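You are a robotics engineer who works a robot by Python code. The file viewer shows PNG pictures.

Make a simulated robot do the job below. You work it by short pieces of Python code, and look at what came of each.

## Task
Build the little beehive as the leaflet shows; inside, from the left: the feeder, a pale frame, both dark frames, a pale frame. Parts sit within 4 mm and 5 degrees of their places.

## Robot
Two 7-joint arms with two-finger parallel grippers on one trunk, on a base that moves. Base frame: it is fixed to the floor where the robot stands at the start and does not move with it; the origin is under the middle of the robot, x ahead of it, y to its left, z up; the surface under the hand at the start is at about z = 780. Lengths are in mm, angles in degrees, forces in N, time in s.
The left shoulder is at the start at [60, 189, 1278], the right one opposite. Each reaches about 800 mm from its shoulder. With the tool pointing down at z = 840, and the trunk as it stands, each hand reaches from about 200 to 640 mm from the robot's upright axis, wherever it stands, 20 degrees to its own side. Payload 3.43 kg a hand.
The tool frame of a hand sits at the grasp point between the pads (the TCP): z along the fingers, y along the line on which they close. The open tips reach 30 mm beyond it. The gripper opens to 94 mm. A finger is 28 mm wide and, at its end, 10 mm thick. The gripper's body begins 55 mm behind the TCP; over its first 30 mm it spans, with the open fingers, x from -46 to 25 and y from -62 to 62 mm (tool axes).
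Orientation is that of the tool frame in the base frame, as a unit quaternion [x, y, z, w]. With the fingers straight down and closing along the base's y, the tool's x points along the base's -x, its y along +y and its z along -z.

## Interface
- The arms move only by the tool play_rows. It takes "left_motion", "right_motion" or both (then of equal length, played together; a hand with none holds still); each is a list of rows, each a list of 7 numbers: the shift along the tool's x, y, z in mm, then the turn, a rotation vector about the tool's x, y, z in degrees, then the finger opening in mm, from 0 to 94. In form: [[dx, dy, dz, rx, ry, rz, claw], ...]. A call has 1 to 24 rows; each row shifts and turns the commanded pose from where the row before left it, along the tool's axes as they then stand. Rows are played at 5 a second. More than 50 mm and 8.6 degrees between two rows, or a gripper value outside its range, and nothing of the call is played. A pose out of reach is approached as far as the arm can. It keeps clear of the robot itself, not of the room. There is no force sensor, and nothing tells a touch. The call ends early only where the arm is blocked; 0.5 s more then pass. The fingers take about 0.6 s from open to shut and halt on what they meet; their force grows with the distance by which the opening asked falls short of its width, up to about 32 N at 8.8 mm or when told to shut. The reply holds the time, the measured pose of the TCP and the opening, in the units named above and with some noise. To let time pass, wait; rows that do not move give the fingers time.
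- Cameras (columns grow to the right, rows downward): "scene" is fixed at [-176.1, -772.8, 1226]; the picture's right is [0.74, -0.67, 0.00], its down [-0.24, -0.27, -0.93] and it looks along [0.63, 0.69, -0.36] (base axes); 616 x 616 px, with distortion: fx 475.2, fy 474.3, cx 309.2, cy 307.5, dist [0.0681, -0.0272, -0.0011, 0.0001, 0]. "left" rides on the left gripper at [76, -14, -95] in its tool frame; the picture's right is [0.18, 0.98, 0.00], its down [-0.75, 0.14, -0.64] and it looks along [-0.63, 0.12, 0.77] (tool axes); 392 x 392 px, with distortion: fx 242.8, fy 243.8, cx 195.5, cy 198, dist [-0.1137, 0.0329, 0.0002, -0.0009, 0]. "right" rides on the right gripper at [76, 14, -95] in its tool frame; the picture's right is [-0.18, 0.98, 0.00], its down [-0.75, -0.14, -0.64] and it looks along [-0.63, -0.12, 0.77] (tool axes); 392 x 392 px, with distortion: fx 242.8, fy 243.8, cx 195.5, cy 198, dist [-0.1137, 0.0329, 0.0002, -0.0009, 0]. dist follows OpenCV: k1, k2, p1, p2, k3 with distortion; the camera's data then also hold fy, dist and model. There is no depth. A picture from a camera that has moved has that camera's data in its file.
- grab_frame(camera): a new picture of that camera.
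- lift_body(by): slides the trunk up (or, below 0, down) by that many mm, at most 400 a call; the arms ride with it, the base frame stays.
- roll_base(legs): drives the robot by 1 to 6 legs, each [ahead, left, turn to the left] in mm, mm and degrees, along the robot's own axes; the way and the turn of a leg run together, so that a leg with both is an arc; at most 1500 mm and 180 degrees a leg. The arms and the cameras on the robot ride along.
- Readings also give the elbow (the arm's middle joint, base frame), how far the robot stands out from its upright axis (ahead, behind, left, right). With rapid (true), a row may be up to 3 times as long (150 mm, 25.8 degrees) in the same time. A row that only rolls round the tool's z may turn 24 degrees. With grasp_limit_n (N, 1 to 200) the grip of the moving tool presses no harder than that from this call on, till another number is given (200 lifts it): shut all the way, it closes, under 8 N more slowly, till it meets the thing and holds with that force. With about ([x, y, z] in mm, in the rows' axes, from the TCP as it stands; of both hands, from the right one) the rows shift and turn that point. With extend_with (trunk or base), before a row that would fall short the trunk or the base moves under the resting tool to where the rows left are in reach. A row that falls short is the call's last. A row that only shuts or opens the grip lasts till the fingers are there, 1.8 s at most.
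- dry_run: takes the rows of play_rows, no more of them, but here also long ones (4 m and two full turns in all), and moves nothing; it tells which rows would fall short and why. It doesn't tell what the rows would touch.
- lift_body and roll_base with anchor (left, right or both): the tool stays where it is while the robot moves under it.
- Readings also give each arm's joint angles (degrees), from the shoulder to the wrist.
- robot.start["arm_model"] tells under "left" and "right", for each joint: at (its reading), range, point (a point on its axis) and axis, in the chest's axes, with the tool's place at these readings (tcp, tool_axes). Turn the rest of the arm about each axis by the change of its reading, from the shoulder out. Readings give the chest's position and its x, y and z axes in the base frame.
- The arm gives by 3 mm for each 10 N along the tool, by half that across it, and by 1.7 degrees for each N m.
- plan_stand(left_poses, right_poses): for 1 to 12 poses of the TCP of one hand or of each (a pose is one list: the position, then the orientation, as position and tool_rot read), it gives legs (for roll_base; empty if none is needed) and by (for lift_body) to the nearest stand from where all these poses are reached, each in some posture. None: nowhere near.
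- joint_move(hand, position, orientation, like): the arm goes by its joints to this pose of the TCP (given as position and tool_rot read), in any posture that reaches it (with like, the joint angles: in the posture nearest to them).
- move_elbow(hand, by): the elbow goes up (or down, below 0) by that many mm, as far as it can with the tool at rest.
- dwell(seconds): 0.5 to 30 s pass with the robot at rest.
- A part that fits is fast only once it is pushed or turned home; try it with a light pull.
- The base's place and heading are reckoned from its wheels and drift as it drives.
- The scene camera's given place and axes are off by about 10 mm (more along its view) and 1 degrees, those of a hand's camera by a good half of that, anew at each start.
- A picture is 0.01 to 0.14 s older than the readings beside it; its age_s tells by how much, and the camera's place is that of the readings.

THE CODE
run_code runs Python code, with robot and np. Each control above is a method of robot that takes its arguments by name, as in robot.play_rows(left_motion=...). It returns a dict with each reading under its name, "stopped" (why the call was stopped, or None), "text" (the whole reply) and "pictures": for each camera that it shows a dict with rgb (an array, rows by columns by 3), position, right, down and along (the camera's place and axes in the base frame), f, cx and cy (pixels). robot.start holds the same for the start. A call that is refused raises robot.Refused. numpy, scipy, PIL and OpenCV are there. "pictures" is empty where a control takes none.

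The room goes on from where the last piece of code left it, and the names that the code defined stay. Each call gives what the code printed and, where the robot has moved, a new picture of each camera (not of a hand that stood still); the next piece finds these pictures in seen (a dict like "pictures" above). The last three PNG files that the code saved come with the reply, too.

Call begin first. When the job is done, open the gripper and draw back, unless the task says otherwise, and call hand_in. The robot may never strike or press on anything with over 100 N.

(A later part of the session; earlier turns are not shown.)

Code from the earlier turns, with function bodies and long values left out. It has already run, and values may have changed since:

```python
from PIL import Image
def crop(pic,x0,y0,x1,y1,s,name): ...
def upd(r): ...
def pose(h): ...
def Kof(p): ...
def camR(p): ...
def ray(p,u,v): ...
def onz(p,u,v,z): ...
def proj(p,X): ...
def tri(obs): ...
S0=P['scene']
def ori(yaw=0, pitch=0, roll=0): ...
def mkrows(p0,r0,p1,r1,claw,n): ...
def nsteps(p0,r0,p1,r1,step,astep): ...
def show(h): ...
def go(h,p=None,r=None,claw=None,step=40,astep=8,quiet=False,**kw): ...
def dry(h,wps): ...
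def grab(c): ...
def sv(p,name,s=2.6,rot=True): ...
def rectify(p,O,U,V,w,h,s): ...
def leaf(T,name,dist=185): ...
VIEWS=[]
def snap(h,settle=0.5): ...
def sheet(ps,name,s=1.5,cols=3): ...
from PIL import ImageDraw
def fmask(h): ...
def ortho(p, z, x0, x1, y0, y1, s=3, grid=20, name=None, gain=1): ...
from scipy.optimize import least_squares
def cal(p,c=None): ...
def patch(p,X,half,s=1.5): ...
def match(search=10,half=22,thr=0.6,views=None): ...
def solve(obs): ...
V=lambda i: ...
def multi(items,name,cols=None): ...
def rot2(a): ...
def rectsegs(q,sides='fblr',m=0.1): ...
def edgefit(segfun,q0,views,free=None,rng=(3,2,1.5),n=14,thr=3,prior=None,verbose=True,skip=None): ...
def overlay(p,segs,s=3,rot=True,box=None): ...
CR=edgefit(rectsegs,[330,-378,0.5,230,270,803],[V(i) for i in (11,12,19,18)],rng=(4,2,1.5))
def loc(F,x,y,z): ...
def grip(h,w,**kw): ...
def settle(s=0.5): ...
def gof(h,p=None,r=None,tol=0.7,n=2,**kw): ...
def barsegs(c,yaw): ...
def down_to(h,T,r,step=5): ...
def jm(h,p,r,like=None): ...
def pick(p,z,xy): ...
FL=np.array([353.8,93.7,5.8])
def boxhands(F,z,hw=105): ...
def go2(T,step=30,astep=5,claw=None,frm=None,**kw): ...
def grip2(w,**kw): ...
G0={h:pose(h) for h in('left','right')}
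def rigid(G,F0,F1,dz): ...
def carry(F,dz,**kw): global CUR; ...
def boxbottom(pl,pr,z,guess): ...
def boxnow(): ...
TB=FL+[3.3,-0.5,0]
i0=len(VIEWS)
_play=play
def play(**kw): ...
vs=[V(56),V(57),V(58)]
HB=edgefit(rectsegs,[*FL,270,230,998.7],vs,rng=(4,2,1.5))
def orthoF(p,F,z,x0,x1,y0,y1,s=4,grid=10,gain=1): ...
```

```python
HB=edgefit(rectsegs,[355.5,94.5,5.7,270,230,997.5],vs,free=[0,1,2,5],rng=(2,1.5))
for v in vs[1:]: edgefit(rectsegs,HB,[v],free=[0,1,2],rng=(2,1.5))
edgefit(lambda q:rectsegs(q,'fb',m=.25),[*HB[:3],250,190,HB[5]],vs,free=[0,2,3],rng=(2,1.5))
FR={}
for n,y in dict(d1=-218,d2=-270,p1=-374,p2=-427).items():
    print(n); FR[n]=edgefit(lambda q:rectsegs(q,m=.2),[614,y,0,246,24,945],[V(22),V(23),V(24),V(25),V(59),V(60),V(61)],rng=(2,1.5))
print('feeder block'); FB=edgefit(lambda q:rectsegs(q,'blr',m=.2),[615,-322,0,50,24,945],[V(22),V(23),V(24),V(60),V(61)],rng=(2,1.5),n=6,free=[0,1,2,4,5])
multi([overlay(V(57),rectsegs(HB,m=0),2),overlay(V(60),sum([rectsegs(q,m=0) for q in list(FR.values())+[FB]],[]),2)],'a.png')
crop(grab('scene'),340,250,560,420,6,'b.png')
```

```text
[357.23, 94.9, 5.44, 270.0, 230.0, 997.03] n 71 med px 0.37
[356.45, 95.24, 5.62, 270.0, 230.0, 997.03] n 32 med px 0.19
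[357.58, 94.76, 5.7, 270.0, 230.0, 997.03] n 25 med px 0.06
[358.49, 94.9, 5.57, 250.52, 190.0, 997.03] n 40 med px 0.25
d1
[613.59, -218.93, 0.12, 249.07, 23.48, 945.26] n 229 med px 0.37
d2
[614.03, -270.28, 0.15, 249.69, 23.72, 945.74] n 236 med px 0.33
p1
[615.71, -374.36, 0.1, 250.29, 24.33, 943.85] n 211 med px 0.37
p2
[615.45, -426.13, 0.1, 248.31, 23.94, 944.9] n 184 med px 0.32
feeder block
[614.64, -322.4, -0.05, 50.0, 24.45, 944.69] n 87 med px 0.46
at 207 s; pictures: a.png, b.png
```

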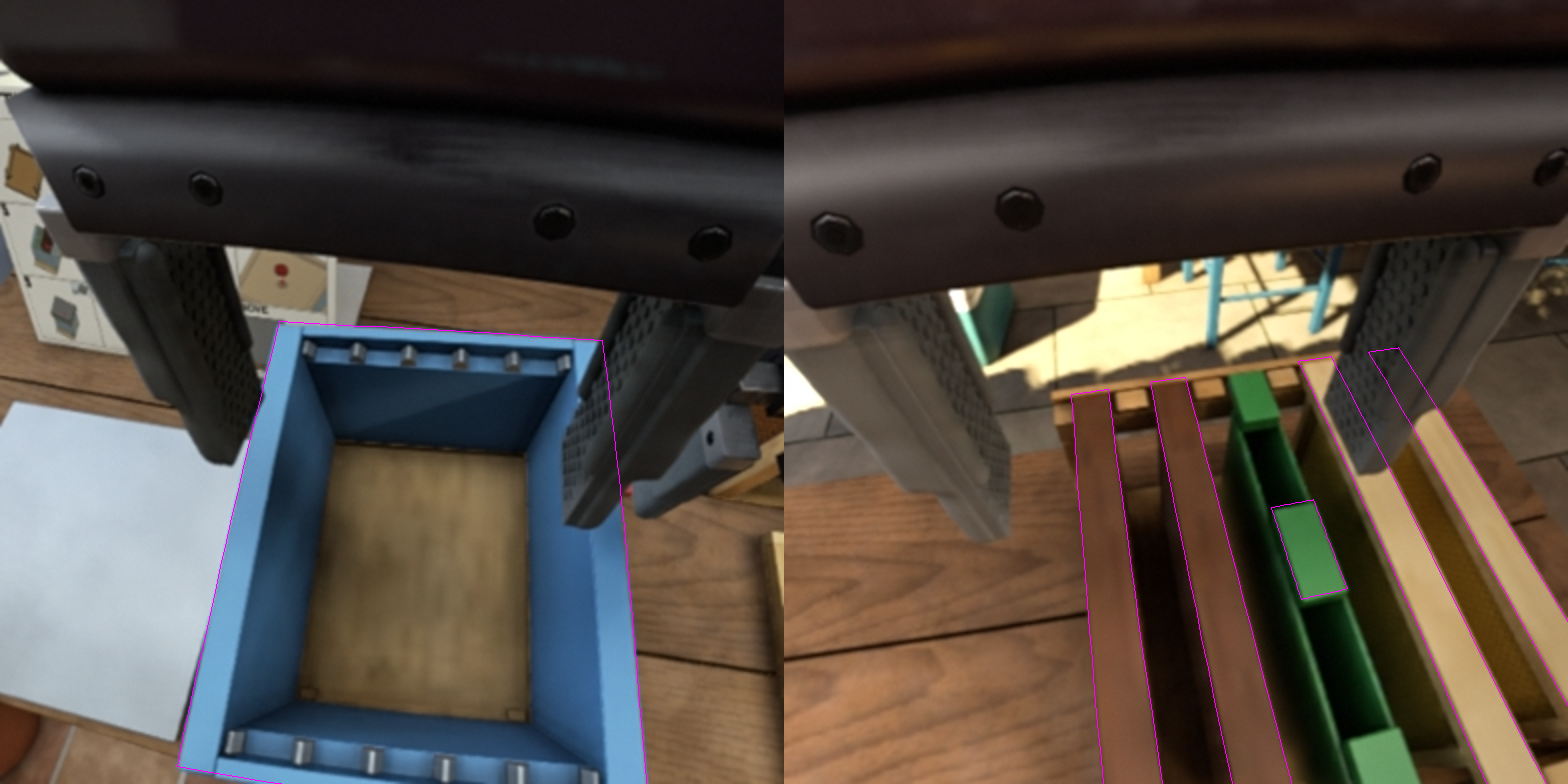

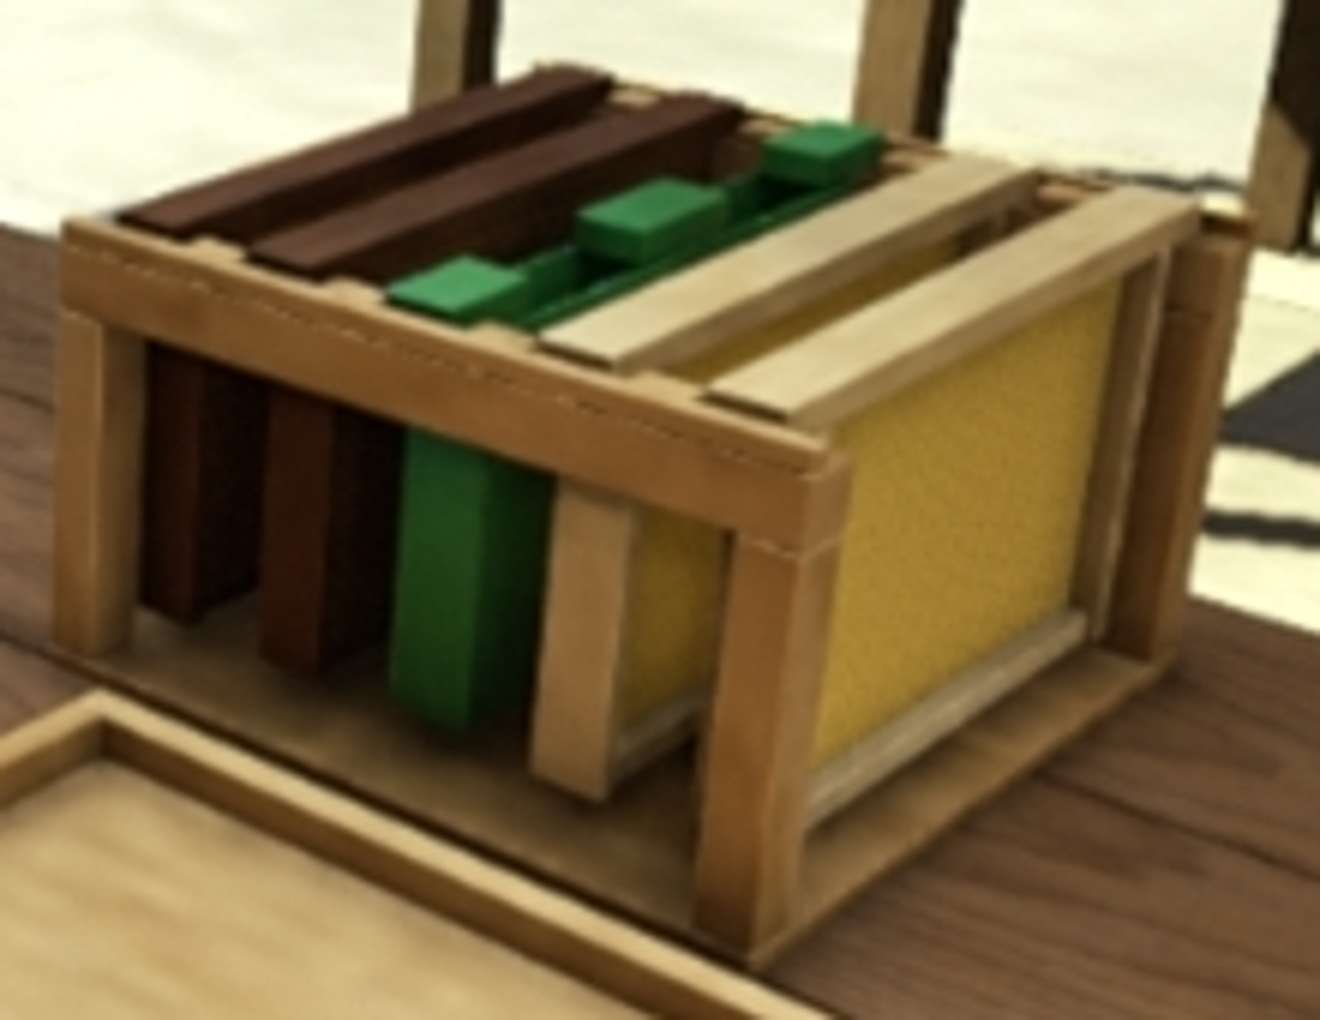

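```python
go('left',[380,480,1170],ori(-60,0))
i0=len(VIEWS)
go('right',[520,-100,1170],ori(0,0))
go('right',[500,95,1120],ori(5,-12)); snap('right')
go('right',[360,30,1150],ori(95,-10)); snap('right')
go('right',[360,110,1150],ori(95,-10)); snap('right')
go('right',[340,95,1150],ori(5,-15)); snap('right')
vs=[V(i) for i in range(i0,len(VIEWS))]
HB=edgefit(rectsegs,HB,vs,free=[0,1,2,3,4,5],rng=(2.5,1.5))
HB=edgefit(rectsegs,[*HB[:3],270,230,HB[5]],vs,free=[0,1,2,5],rng=(2.5,1.5))
for v in vs: edgefit(rectsegs,HB,[v],free=[0,1,2],rng=(2,1.5))
edgefit(lambda q:rectsegs(q,'fb',m=.25),[*HB[:3],252,190,HB[5]],vs,free=[0,2,3],rng=(2,1.5))
multi([overlay(v,rectsegs(HB,m=0),2,box=(0,0,392,280)) for v in vs],'a.png',2)
```

```text
. left 8 rows -> [ 383.3  479.8 1165.8] err [ 3.3 -0.2 -4.2] ang [-0.2 -0.3 -0.3] t 208.9 chest 1378.9 j56 [0.6, 31.6]
left [ 383.3  479.8 1165.8] z [0.005, -0.003, -1.0] y [0.868, 0.496, 0.003] w 94.2 j [51.9, 16.7, 41.5, 90.2, 0.6, 31.6, -112.7] t 208.9
  . right 8 rows -> [ 515.2  -94.4 1166.8] err [-4.8  5.6 -3.2] ang [-0.2 -0.1 -0.3] t 211.5 chest 1378.8 j56 [-0.4, 24.3]
right [ 515.2  -94.4 1166.8] z [0.002, -0.004, -1.0] y [0.006, 1.0, -0.004] w 94.0 j [-14.2, 42.2, -6.0, 119.1, -0.4, 24.3, 14.8] t 211.5
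  . right 5 rows -> [ 501.2   91.7 1119.2] err [ 1.2 -3.3 -0.8] ang [-0.2 -0.1  0.1] t 213.0 chest 1379.8 j56 [8.1, 47.3]
right [ 501.2   91.7 1119.2] z [-0.206, -0.021, -0.978] y [-0.089, 0.996, -0.003] w 94.0 j [-35.9, 63.0, -8.6, 88.8, 8.1, 47.3, 24.7] t 213.0
view 62 right [ 501.2   91.6 1119.3]
  . right 12 rows -> [ 358.9   33.5 1152.6] err [-1.1  3.5  2.6] ang [0.3 0.1 0. ] t 216.4 chest 1379.5 j56 [-17.2, 23.3]
right [ 358.9   33.5 1152.6] z [0.013, -0.169, -0.986] y [-0.996, -0.088, 0.002] w 94.0 j [-51.3, 36.6, 2.9, 125.2, -17.2, 23.3, -27.5] t 216.4
view 63 right [ 358.6   33.2 1152.9]
  . right 2 rows -> [ 357.8  110.6 1150. ] err [-2.2  0.6  0. ] ang [ 0.1  0.1 -0.1] t 217.8 chest 1379.5 j56 [-10.6, 33.1]
right [ 357.8  110.6 1150. ] z [0.013, -0.171, -0.985] y [-0.996, -0.085, 0.002] w 94.0 j [-58.6, 44.0, -0.4, 111.7, -10.6, 33.1, -27.1] t 217.8
view 64 right [ 358.4  111.  1150.4]
  . right 12 rows -> [ 344.2   91.9 1147.6] err [ 4.2 -3.1 -2.4] ang [-0.  -0.2  0.1] t 221.4 chest 1379.2 j56 [18.7, 33.7]
right [ 344.2   91.9 1147.6] z [-0.255, -0.023, -0.967] y [-0.089, 0.996, -0.001] w 94.0 j [-49.3, 41.8, 3.1, 113.5, 18.7, 33.7, 27.5] t 221.4
view 65 right [ 344.3   92.6 1148.5]
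[356.44, 94.75, 5.81, 272.14, 229.4, 997.25] n 82 med px 0.17
[355.14, 94.83, 5.8, 270.0, 230.0, 996.83] n 83 med px 0.17
[357.72, 95.13, 5.63, 270.0, 230.0, 996.83] n 20 med px 0.2
[355.22, 94.95, 5.9, 270.0, 230.0, 996.83] n 27 med px 0.12
[355.06, 95.01, 5.6, 270.0, 230.0, 996.83] n 27 med px 0.08
[356.96, 94.75, 5.77, 270.0, 230.0, 996.83] n 21 med px 0.22
[355.34, 94.83, 5.75, 252.48, 190.0, 996.83] n 55 med px 0.24
at 222 s; pictures: scene, right, left, a.png
```

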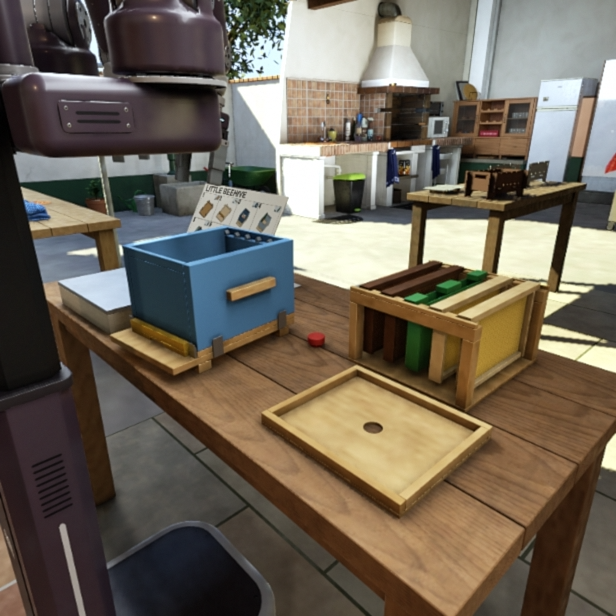

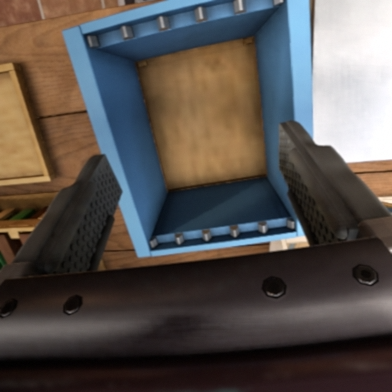

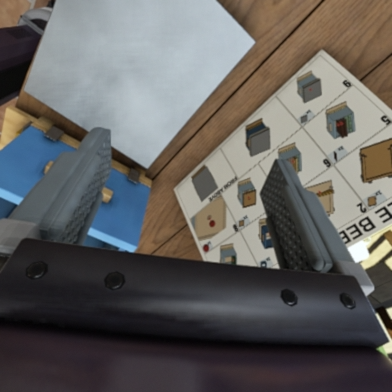

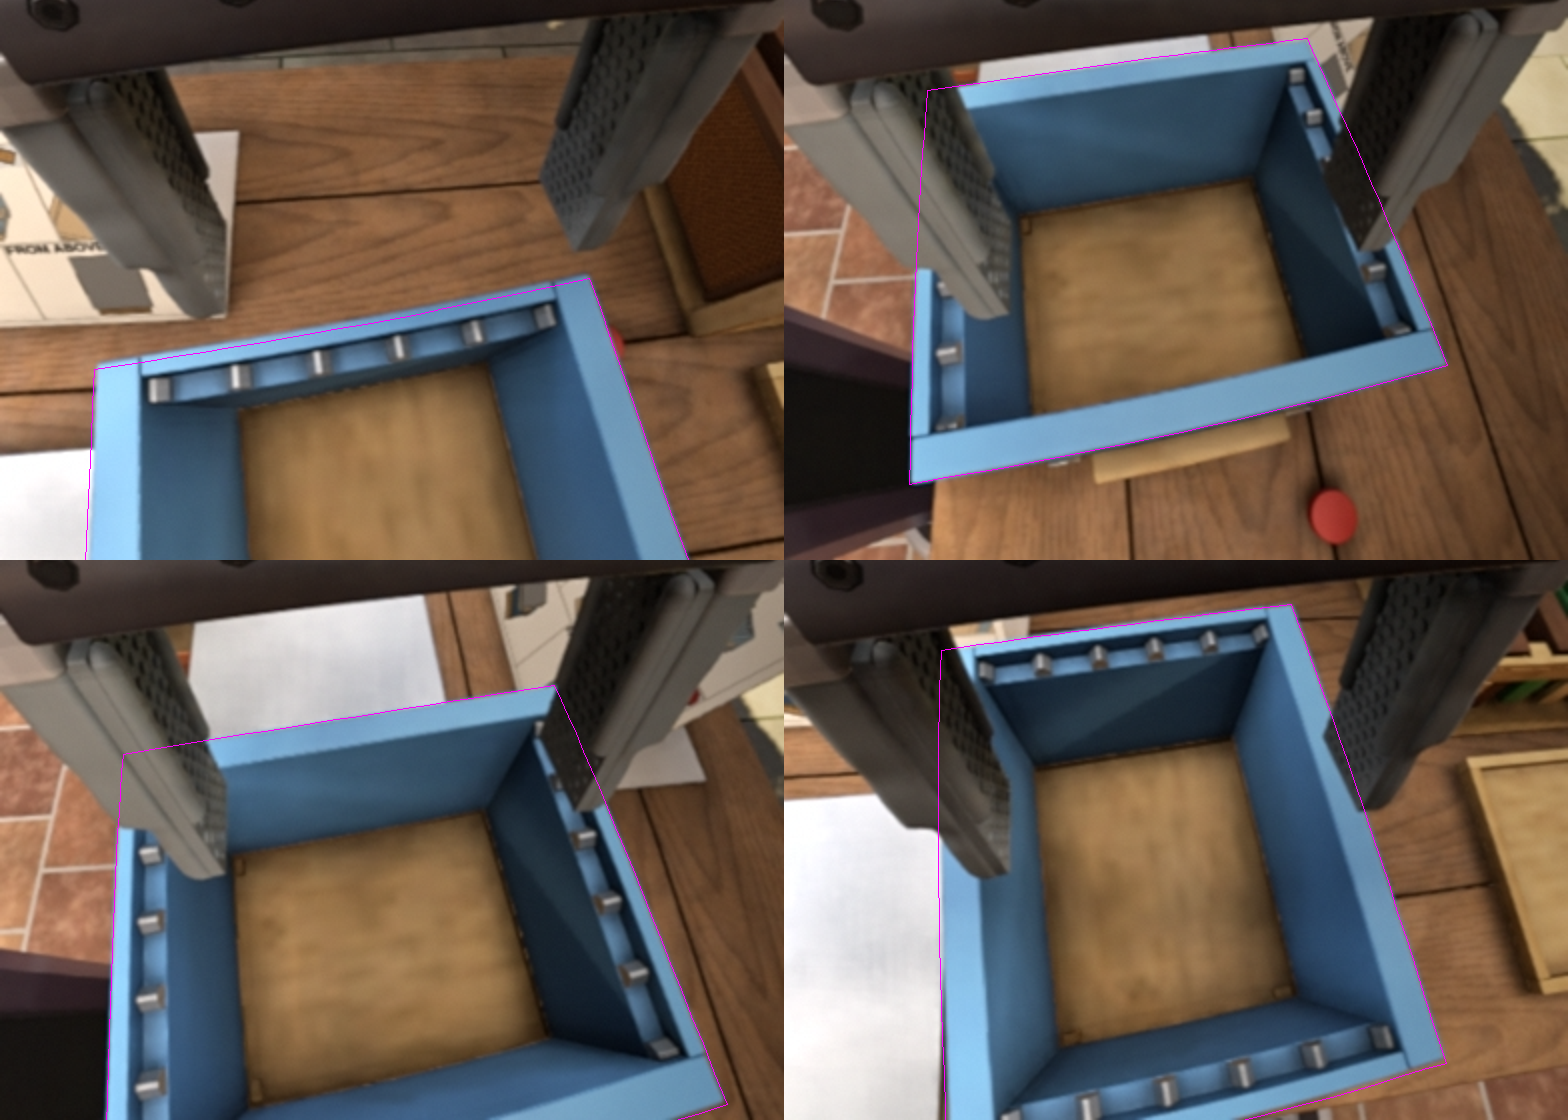

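```python
HB=np.array([356.0,94.5,5.75,270,230,997.])
go('right',[480,-100,1160],ori(45,0)); go('right',[614.6,-322.4,1080],ori(90,0),claw=68)
gof('right',[614.6,-322.4,1000],ori(90),step=20,n=1)
p=snap('right',0); q=edgefit(lambda q:rectsegs(q,'fblr',m=.2),FB,[cal(p)],rng=(4,2,1.5),n=6,free=[0,1,2])
overlay(cal(p),rectsegs(FB,m=0)).save('a.png')
s1=loc(HB,0,74,0)
dry('right',[([614.6,-322.4,965],ori(90)),([614.6,-322.4,1130],ori(90)),([520,-150,1180],ori(90)),(s1+[0,0,1180],ori(95.75)),(s1+[0,0,1014],ori(95.75))])
```

```text
. right 6 rows -> [ 482.1 -101.7 1161.1] err [ 2.1 -1.7  1.1] ang [-0.2  0.5  0. ] t 223.6 chest 1378.0 j56 [0.0, 20.4]
right [ 482.1 -101.7 1161.1] z [-0.009, -0.004, -1.0] y [-0.707, 0.707, 0.004] w 94.0 j [-14.5, 33.6, 6.8, 119.6, 0.0, 20.4, -30.5] t 223.6
  . right 7 rows -> [ 615.5 -320.7 1077.7] err [ 0.9  1.7 -2.3] ang [ 0.2 -0.3  0.2] t 225.7 chest 1379.1 j56 [0.4, 33.7]
right [ 615.5 -320.7 1077.7] z [0.006, 0.003, -1.0] y [-1.0, -0.003, -0.006] w 67.9 j [16.1, 62.9, 1.5, 81.6, 0.4, 33.7, -106.7] t 225.7
  . right 4 rows -> [ 613.  -324.3 1002.1] err [-1.6 -1.9  2.1] ang [ 0.  -0.  -0.4] t 227.1 chest 1379.1 j56 [0.4, 29.5]
  . right 1 rows -> [ 615.6 -320.6 1001. ] err [1.  1.8 1. ] ang [0.1 0.1 0.2] t 228.3 chest 1378.9 j56 [0.2, 29.9]
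right [ 615.4 -320.7 1000.9] z [-0.001, 0.001, -1.0] y [-1.0, -0.003, 0.001] w 67.9 j [16.2, 74.4, 2.9, 72.7, 0.3, 29.9, -106.6] t 228.8
view 66 right [ 615.4 -320.7 1000.9]
[613.06, -322.77, 0.43, 50.0, 24.45, 944.69] n 24 med px 0.24
every row is in reach
at 229 s; pictures: scene, right, a.png
```

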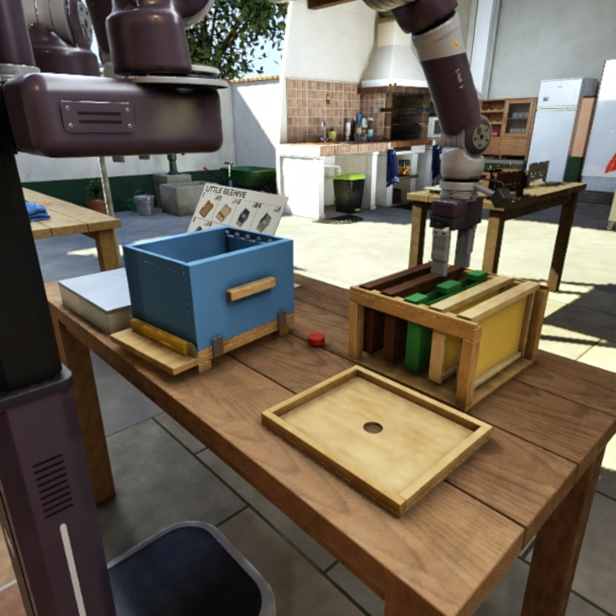

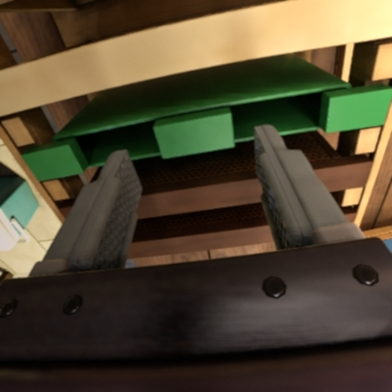

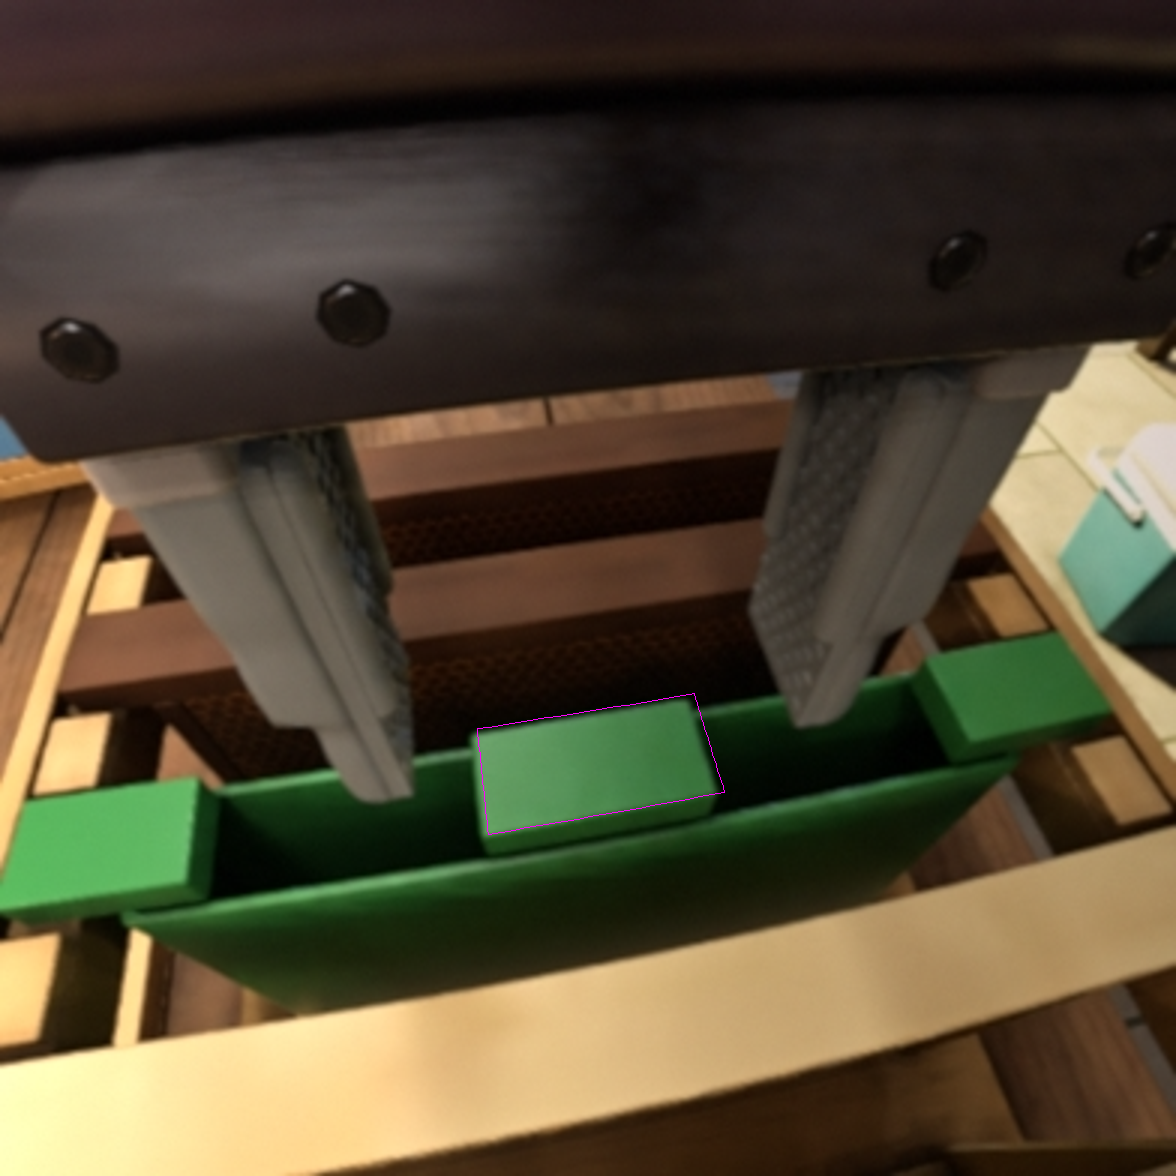

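```python
fl=edgefit(lambda q:rectsegs(q,'fb',m=.3),[613.06,-322.77,0.1,248,24,944.7],[cal(p)],rng=(4,2,1.5),n=6,free=[0,3])
g=np.array([613.8,-322.6,965.0]); rg=ori(90.1)
gof('right',g+[0,0,12],rg,step=10,n=1); gof('right',g,rg,step=5,n=1)
p0=snap('right',0)
grip('right',0); settle(); pg,rg=pose('right')
p1=snap('right',0)
go('right',pg+[0,0,20],ori(90.1),step=5); p2=snap('right')
for p in(p0,p1,p2):
    pc,rc=p['tcp'],p['rot']; dz=pc[2]-pg[2] if p is p2 else 0
    q=edgefit(lambda q:rectsegs(q,'lr',m=.2),[pc[0],pc[1],0,50,24.4,944.7+dz],[cal(p)],rng=(5,2,1.5),n=8,free=[1,2]); print(rc.inv().apply(np.r_[q[:2],q[5]]-pc))
multi([overlay(cal(p),rectsegs(q,m=0),2) for p in(p1,p2)],'a.png')
```

```text
[612.4, -322.77, 0.1, 249.73, 24.0, 944.7] n 7 med px 0.1
  . right 3 rows -> [ 611.  -322.5  975.2] err [-2.8  0.1 -1.8] ang [-0.3 -0.2  0.1] t 229.8 chest 1378.9 j56 [-0.3, 28.1]
  . right 1 rows -> [ 615.2 -323.9  977.8] err [ 1.4 -1.3  0.8] ang [ 0.1  0.4 -0. ] t 230.9 chest 1378.9 j56 [0.1, 30.0]
right [ 615.  -323.9  977.7] z [-0.004, 0.001, -1.0] y [-1.0, -0.0, 0.004] w 67.9 j [16.4, 78.4, 2.8, 69.0, 0.1, 30.0, -106.6] t 231.4
  . right 3 rows -> [ 613.7 -321.4  966.7] err [-0.1  1.2  1.7] ang [ 0.  -0.3  0.1] t 232.2 chest 1378.9 j56 [0.5, 28.2]
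  . right 1 rows -> [ 613.1 -323.8  964.6] err [-0.7 -1.2 -0.4] ang [-0.2  0.1  0.1] t 233.4 chest 1378.9 j56 [-0.5, 28.8]
right [ 613.5 -323.6  964.7] z [-0.001, -0.004, -1.0] y [-1.0, -0.003, 0.001] w 67.9 j [16.1, 80.3, 3.1, 67.6, -0.5, 28.9, -105.8] t 233.9
view 67 right [ 613.5 -323.6  964.7]
  . right 2 rows -> [ 613.3 -323.5  964.9] err [-0.2  0.1  0.2] ang [-0.1  0.1 -0. ] t 234.8 chest 1378.9 j56 [-0.6, 28.9]
right [ 613.3 -323.5  964.9] z [-0.003, -0.006, -1.0] y [-1.0, -0.003, 0.003] w 49.7 j [16.1, 80.3, 3.1, 67.6, -0.6, 28.9, -105.7] t 234.8
view 68 right [ 613.4 -323.5  964.9]
  . right 4 rows -> [ 614.9 -323.2  982. ] err [ 1.5  0.3 -2.9] ang [-0.   0.  -0.1] t 236.6 chest 1378.9 j56 [0.2, 29.3]
right [ 614.9 -323.2  982. ] z [0.0, 0.0, -1.0] y [-1.0, 0.0, 0.0] w 49.7 j [16.4, 77.0, 3.4, 70.1, 0.2, 29.3, -106.7] t 236.6
view 69 right [ 613.8 -323.2  983.1]
[613.5, -321.42, 0.17, 50.0, 24.4, 944.7] n 16 med px 0.23
[-2.3 -0.  20. ]
[613.4, -321.52, 0.36, 50.0, 24.4, 944.7] n 16 med px 0.22
[-2.1 -0.1 20.2]
[613.8, -322.63, 0.29, 50.0, 24.4, 962.9] n 16 med px 0.12
[-0.5  0.  20.2]
at 237 s; pictures: scene, right, a.png
```

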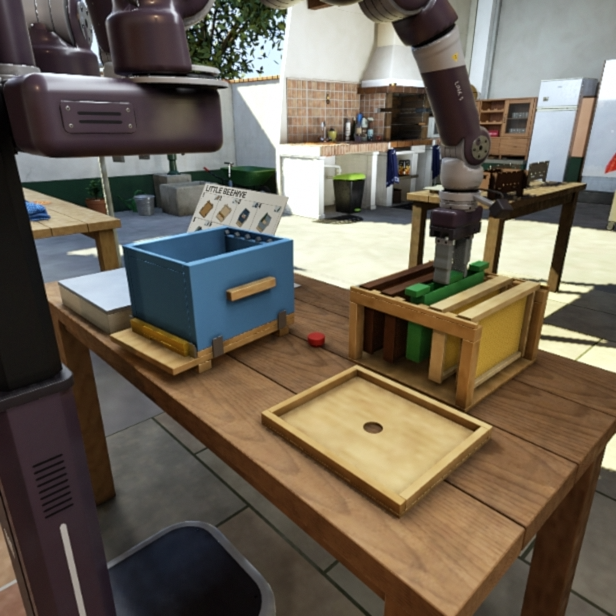

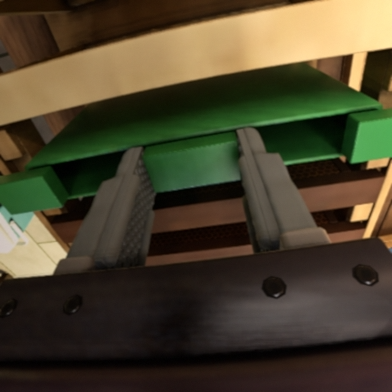

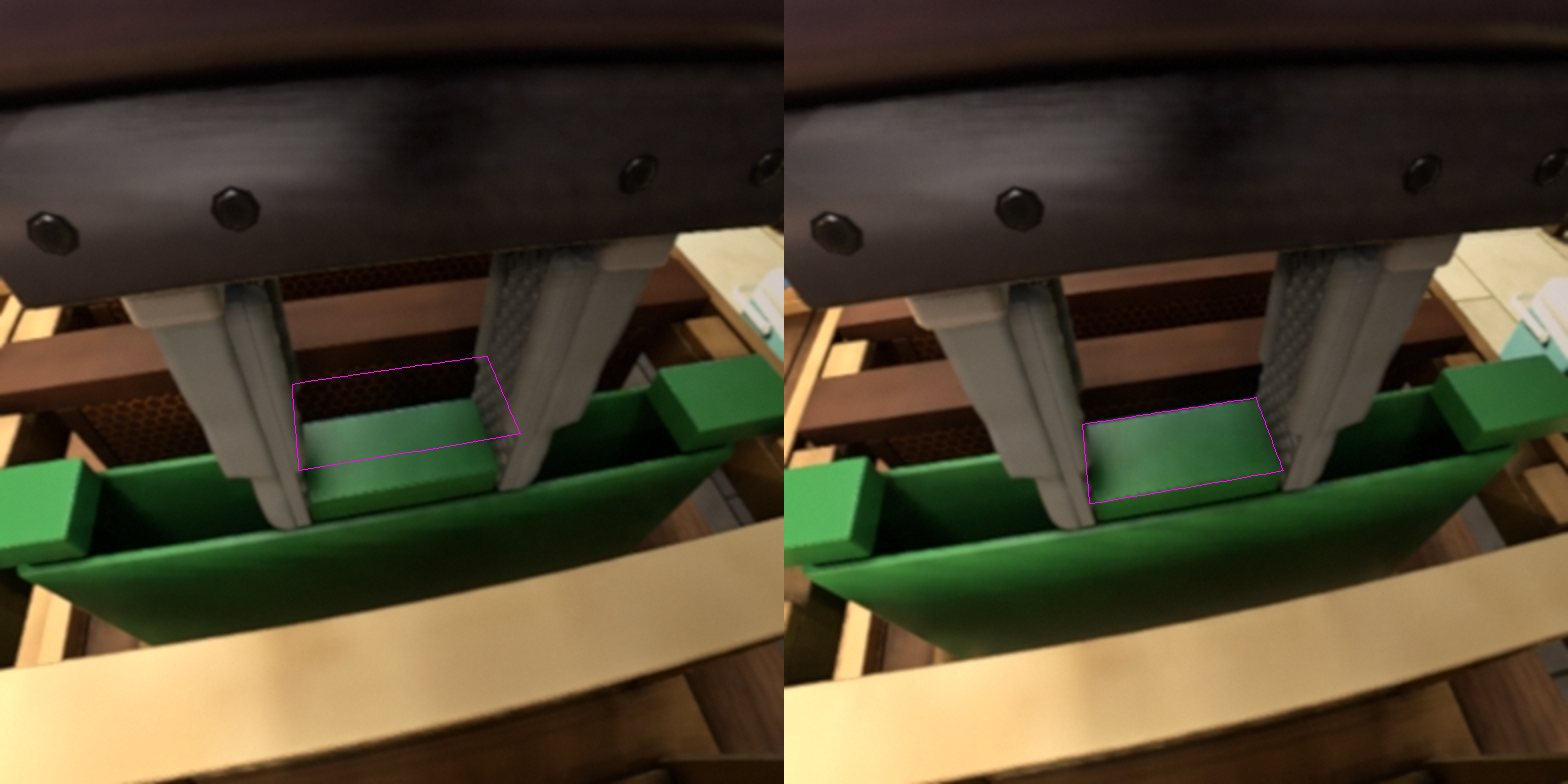

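```python
go('right',[pg[0],pg[1],1060],ori(90.1),step=10); go('right',[pg[0],pg[1],1135],ori(90.1),step=12)
settle(); crop(grab('scene'),340,130,560,330,5,'a.png')
```

```text
. right 8 rows -> [ 614.6 -325.4 1059.3] err [ 1.2 -1.9 -0.7] ang [0.3 0.3 0.1] t 239.1 chest 1378.9 j56 [0.5, 33.8]
right [ 614.6 -325.4 1059.3] z [-0.006, 0.006, -1.0] y [-1.0, -0.003, 0.006] w 49.7 j [16.7, 65.4, 3.3, 77.8, 0.5, 33.8, -107.3] t 239.1
  . right 7 rows -> [ 613.4 -322.  1132.8] err [ 0.   1.5 -2.2] ang [-0.1 -0.1 -0.1] t 240.9 chest 1378.9 j56 [0.0, 38.7]
right [ 613.4 -322.  1132.8] z [0.001, -0.001, -1.0] y [-1.0, -0.0, -0.001] w 49.7 j [16.2, 54.6, 2.4, 84.0, 0.0, 38.7, -106.3] t 240.9
at 241 s; pictures: scene, right, a.png
```

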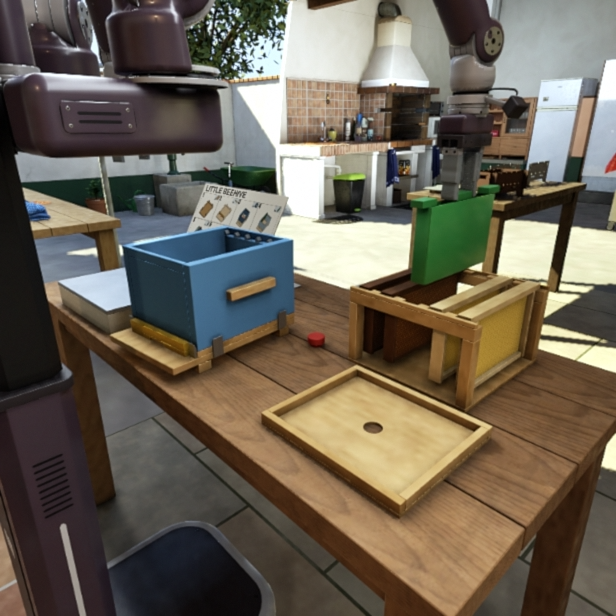

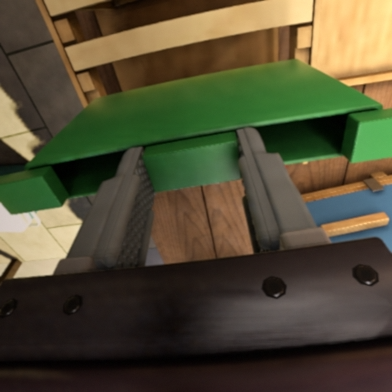

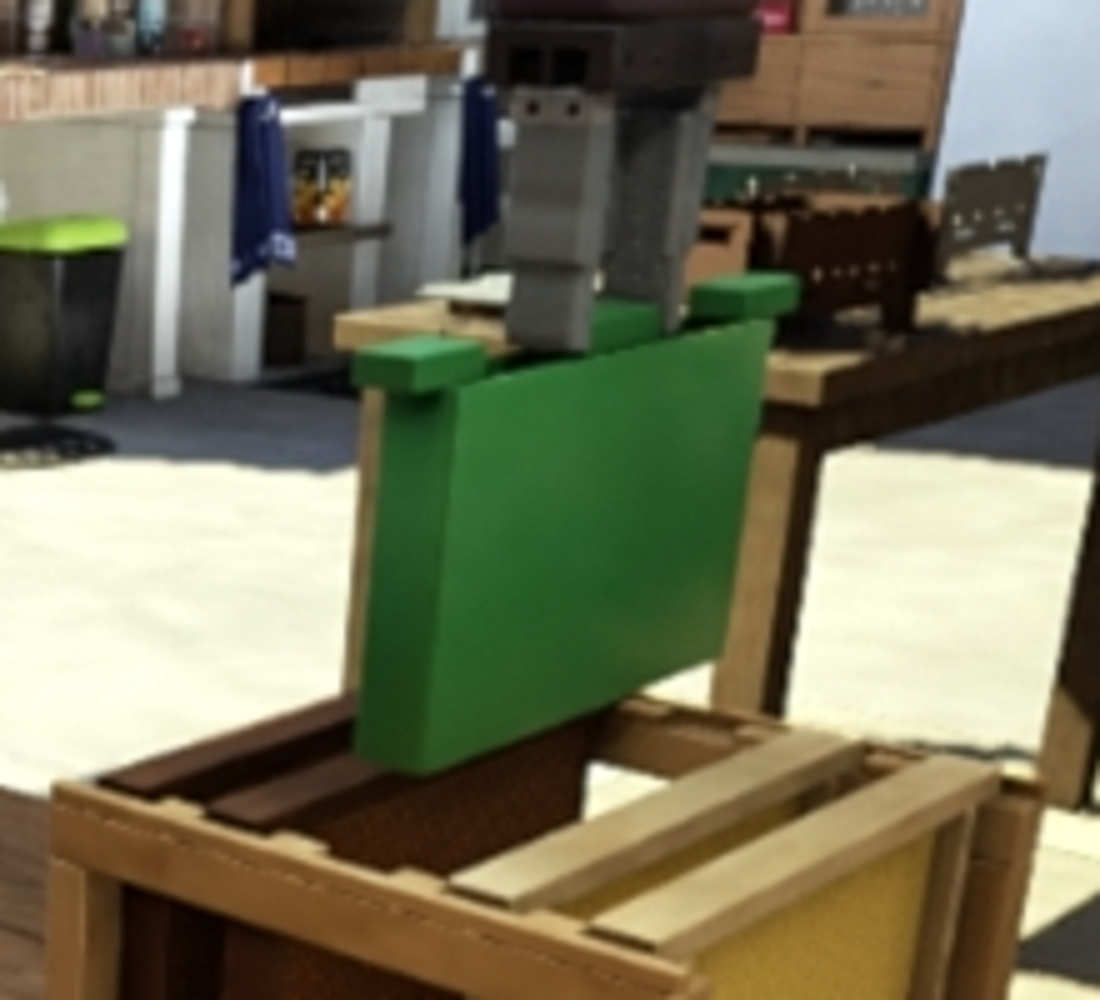

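```python
S=grab('scene')
pts=[(loc(HB,-135,115,997),(121.3,241.0)),(loc(HB,-135,-115,997),(189.7,264.0)),(loc(HB,135,-115,997),(293.2,238.7)),(loc(FL,-135,-115,828.7),(197.8,351.5)),(loc(FL,135,-115,828.7),(293.8,312.3)),
 (loc(CR,-115,135,802.8),(262.5,412.5)),(loc(CR,-115,-135,802.8),(402,503)),(loc(CR,115,-135,802.8),(492,427)),(loc(CR,115,135,802.8),(357,365)),(loc(FR['p2'],-124,-12,945),(471,319)),(loc(FR['p2'],124,-12,945),(539.5,283))]
s=least_squares(lambda c:np.r_[(proj(cal(S,c),[a for a,b in pts])-np.array([b for a,b in pts])).ravel(),c[:3]/20],np.zeros(6)); SC=s.x; print(SC,s.fun[:-3].reshape(-1,2).T)
def scene(): return cal(grab('scene'),SC)
pr=snap('right',0); pc,rc=pose('right')
def face(q): # cx, y, halfL, ztop, zbot
    return [(np.array([q[0]-q[2],q[1],q[3]-5]),np.array([q[0]-q[2],q[1],q[4]+5])),(np.array([q[0]+q[2],q[1],q[3]-5]),np.array([q[0]+q[2],q[1],q[4]+5])),(np.array([q[0]-q[2]+5,q[1],q[4]]),np.array([q[0]+q[2]-5,q[1],q[4]])),(np.array([q[0]-q[2]+5,q[1],q[3]]),np.array([q[0]+q[2]-5,q[1],q[3]]))]
q=edgefit(face,[pc[0],pc[1]-14,110,pc[2]-32,pc[2]-160],[cal(pr),scene()],rng=(5,3,2)); print(pc)
multi([overlay(cal(pr),face(q),2),overlay(scene(),face(q),4,rot=False,box=(360,130,556,326))],'a.png')
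```

```text
[ -5.7 -10.4   3.8  -0.3   1.4   0.1] [[-0.3  0.6  0.6 -0.6 -0.1 -0.8 -0.1  0.3 -0.8  1.2 -0.3]
 [ 2.2  0.6  0.1 -0.7 -1.2 -1.4  1.  -0.8 -0.9 -0.4  1.4]]
view 70 right [ 613.6 -322.2 1132.9]
[612.11, -334.85, 102.58, 1106.32, 971.67] n 109 med px 0.46
[ 613.6 -322.2 1132.9]
at 241 s; pictures: a.png
```

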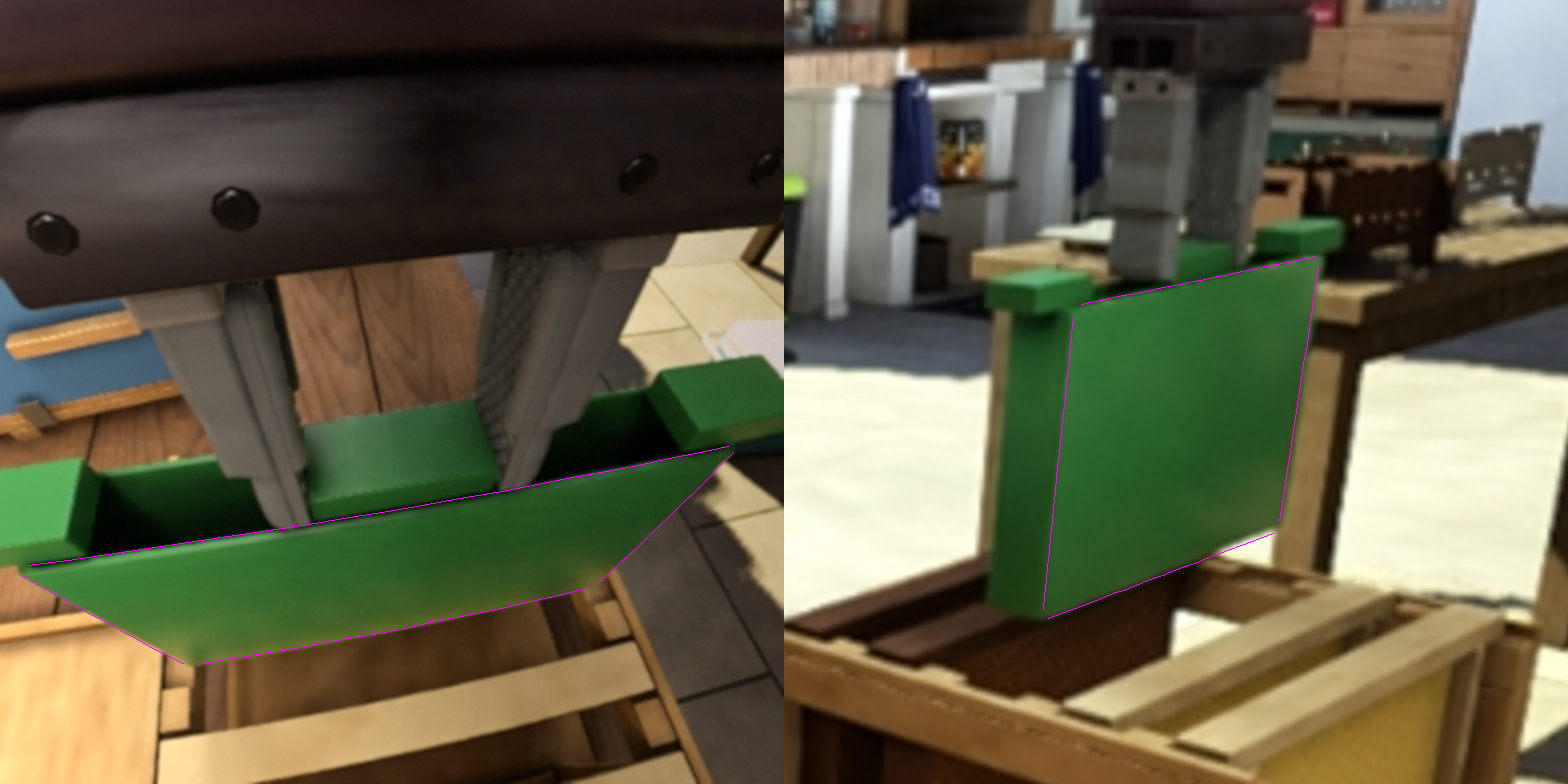

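```python
offF=np.array([-1.5,0,20.2]); rt=ori(HB[2]+90)
def tcp_for(c,r,off): return np.array(c)-r.apply(off)
go('right',[540,-220,1185],ori(91),step=20)
go('right',tcp_for(loc(HB,0,40,1163),rt,offF),rt,step=20)
gof('right',tcp_for(loc(HB,0,71,1160),rt,offF),rt,step=10,n=1)
go('left',[400,400,1190],ori(-84,10))
pl=snap('left'); pr=snap('right',0)
def held(off,along='y',L=248,W=24,body=(104,14,140)):
    pc,rc=pose('right'); c=pc+rc.apply(off); ax=rc.apply([0,-1,0] if along=='y' else [-1,0,0]); up=rc.apply([0,0,-1]); sd=np.cross(up,ax)
    Pn=lambda a,b,z:c+a*ax+b*sd+z*up; sg=[]
    for (a,b,z) in [(L/2,W/2,0),(body[0],body[1],-body[2])]:
        sg+=[(Pn(-a,s*b,z),Pn(a,s*b,z)) for s in(1,-1)]+[(Pn(s*a,-b,z),Pn(s*a,b,z)) for s in(1,-1)]
    sg+=[(Pn(s*body[0],t*body[1],-12),Pn(s*body[0],t*body[1],-body[2])) for s in(1,-1) for t in(1,-1)]
    return sg
multi([overlay(cal(p),held(offF)+rectsegs(HB,m=0),2) for p in(pl,pr)],'a.png')
```

```text
. right 7 rows -> [ 539.4 -219.5 1185.9] err [-0.6  0.5  0.9] ang [0.  0.  0.1] t 243.4 chest 1379.0 j56 [0.0, 30.5]
right [ 539.4 -219.5 1185.9] z [0.0, 0.0, -1.0] y [-1.0, -0.02, 0.0] w 49.7 j [4.6, 33.6, 8.0, 107.7, 0.0, 30.5, -95.7] t 243.4
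  . right 20 rows -> [ 352.1  132.7 1185.3] err [-0.  -0.1  2.1] ang [-0.5 -0.3 -0.1] t 247.9 chest 1378.9 j56 [-0.9, 29.5]
right [ 352.1  132.7 1185.3] z [0.006, -0.008, -1.0] y [-0.995, -0.099, -0.005] w 49.7 j [-58.2, 31.2, 11.1, 108.4, -0.9, 29.5, -36.7] t 247.9
  . right 4 rows -> [ 349.8  165.2 1178.9] err [ 0.8  1.5 -1.3] ang [ 0.4  0.3 -0.2] t 249.2 chest 1378.9 j56 [0.8, 31.6]
  . right 1 rows -> [ 348.6  163.4 1178.8] err [-0.4 -0.3 -1.4] ang [-0.2 -0.2 -0.1] t 250.2 chest 1378.9 j56 [-0.2, 31.7]
right [ 348.6  163.5 1178.7] z [0.0, -0.003, -1.0] y [-0.995, -0.096, 0.0] w 49.7 j [-60.7, 35.1, 10.0, 103.0, -0.1, 31.8, -34.8] t 250.7
  . left 4 rows -> [ 395.7  400.8 1191.8] err [-4.3  0.8  1.8] ang [ 0.3 -0.1 -0. ] t 252.0 chest 1378.5 j56 [12.3, 38.2]
left [ 395.7  400.8 1191.8] z [0.02, -0.168, -0.986] y [0.995, 0.104, 0.002] w 94.2 j [45.7, 9.5, 42.1, 97.0, 12.3, 38.2, -139.8] t 252.0
view 71 left [ 396.6  402.2 1191.5]
view 72 right [ 348.7  163.3 1178.7]
at 252 s; pictures: scene, right, left, a.png
```

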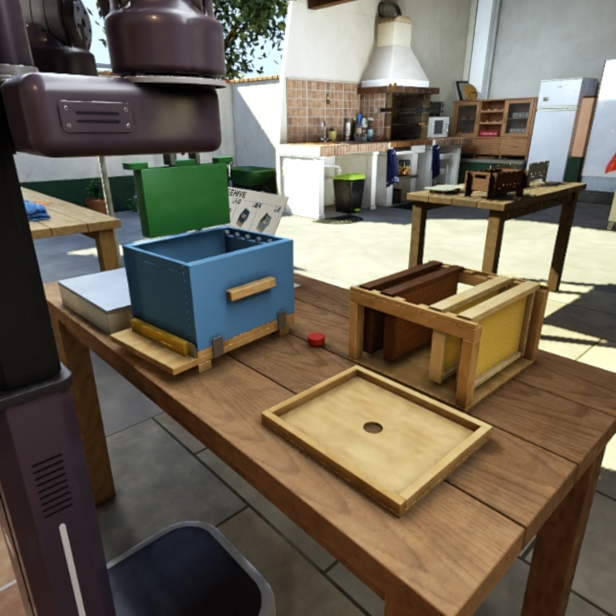

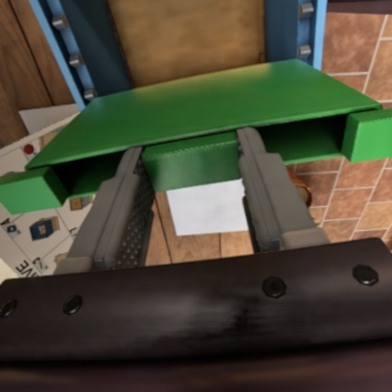

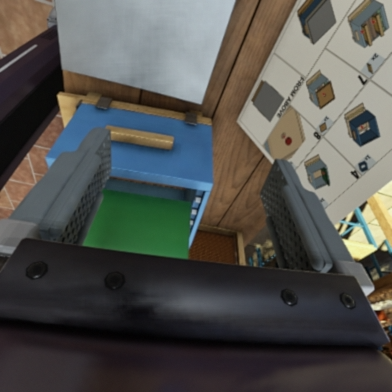

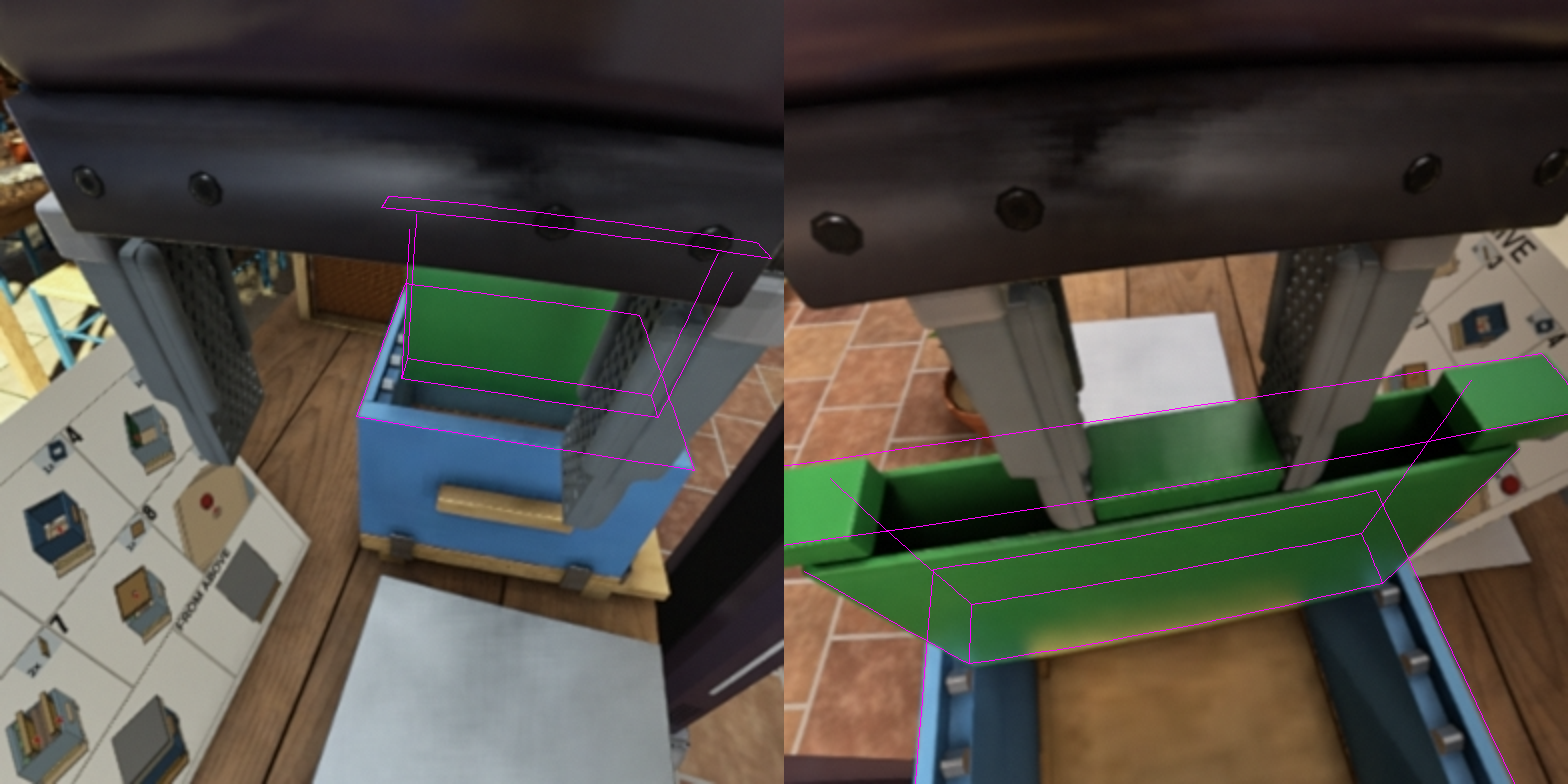

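```python
go('right',tcp_for(loc(HB,0,72,1100),rt,offF),rt,step=8)
gof('right',tcp_for(loc(HB,0,74,1016),rt,offF),rt,step=8,n=1)
go('left',[470,300,1110],ori(-84,8))
pl=snap('left'); pr=snap('right',0)
def check(off,along,sy,name='a.png',ztop=None):
    pc,rc=pose('right'); c=pc+rc.apply(off); l=rot2(-HB[2])@(c[:2]-HB[:2]); print('held centre local',l,'z',c[2])
rim=lambda: rectsegs(HB,m=0)+rectsegs([*HB[:3],252,190,997],m=0)
check(offF,'y',74)
multi([overlay(cal(p),held(offF)[:4]+rim(),3,box=(0,0,392,260)) for p in(pl,pr)],'a.png',1)
```

```text
. right 8 rows -> [ 347.7  166.4 1120. ] err [-1.2  1.8 -0.2] ang [ 0.3 -0.2  0.4] t 254.4 chest 1379.8 j56 [-0.4, 24.2]
right [ 347.7  166.4 1120. ] z [0.004, 0.004, -1.0] y [-0.994, -0.107, -0.004] w 49.7 j [-61.1, 42.4, 13.3, 99.7, -0.4, 24.2, -34.6] t 254.4
  . right 11 rows -> [ 349.3  165.5 1036.7] err [ 0.6 -1.1  0.5] ang [ 0.  -0.2 -0.2] t 257.0 chest 1379.8 j56 [-0.4, 16.7]
  . right 1 rows -> [ 349.9  165.5 1036. ] err [ 1.2 -1.1 -0.2] ang [ 0.  -0.2 -0.2] t 257.9 chest 1379.8 j56 [-0.5, 16.9]
right [ 349.9  165.4 1036. ] z [0.003, 0.0, -1.0] y [-0.995, -0.097, -0.003] w 49.7 j [-60.8, 54.5, 16.4, 92.0, -0.4, 16.8, -34.4] t 258.4
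  . left 4 rows -> [ 469.5  299.2 1109.1] err [-0.5 -0.8 -0.9] ang [-0.3  0.3  0.2] t 260.4 chest 1379.8 j56 [19.2, 24.1]
left [ 469.5  299.2 1109.1] z [0.011, -0.144, -0.99] y [0.994, 0.107, -0.005] w 94.2 j [23.3, 20.8, 47.4, 91.5, 19.2, 24.1, -125.0] t 260.4
view 73 left [ 471.2  298.1 1109.2]
view 74 right [ 349.6  165.9 1036.3]
held centre local [ 0.8 73.2] z 1016.0998738841192
at 261 s; pictures: scene, right, left, a.png
```

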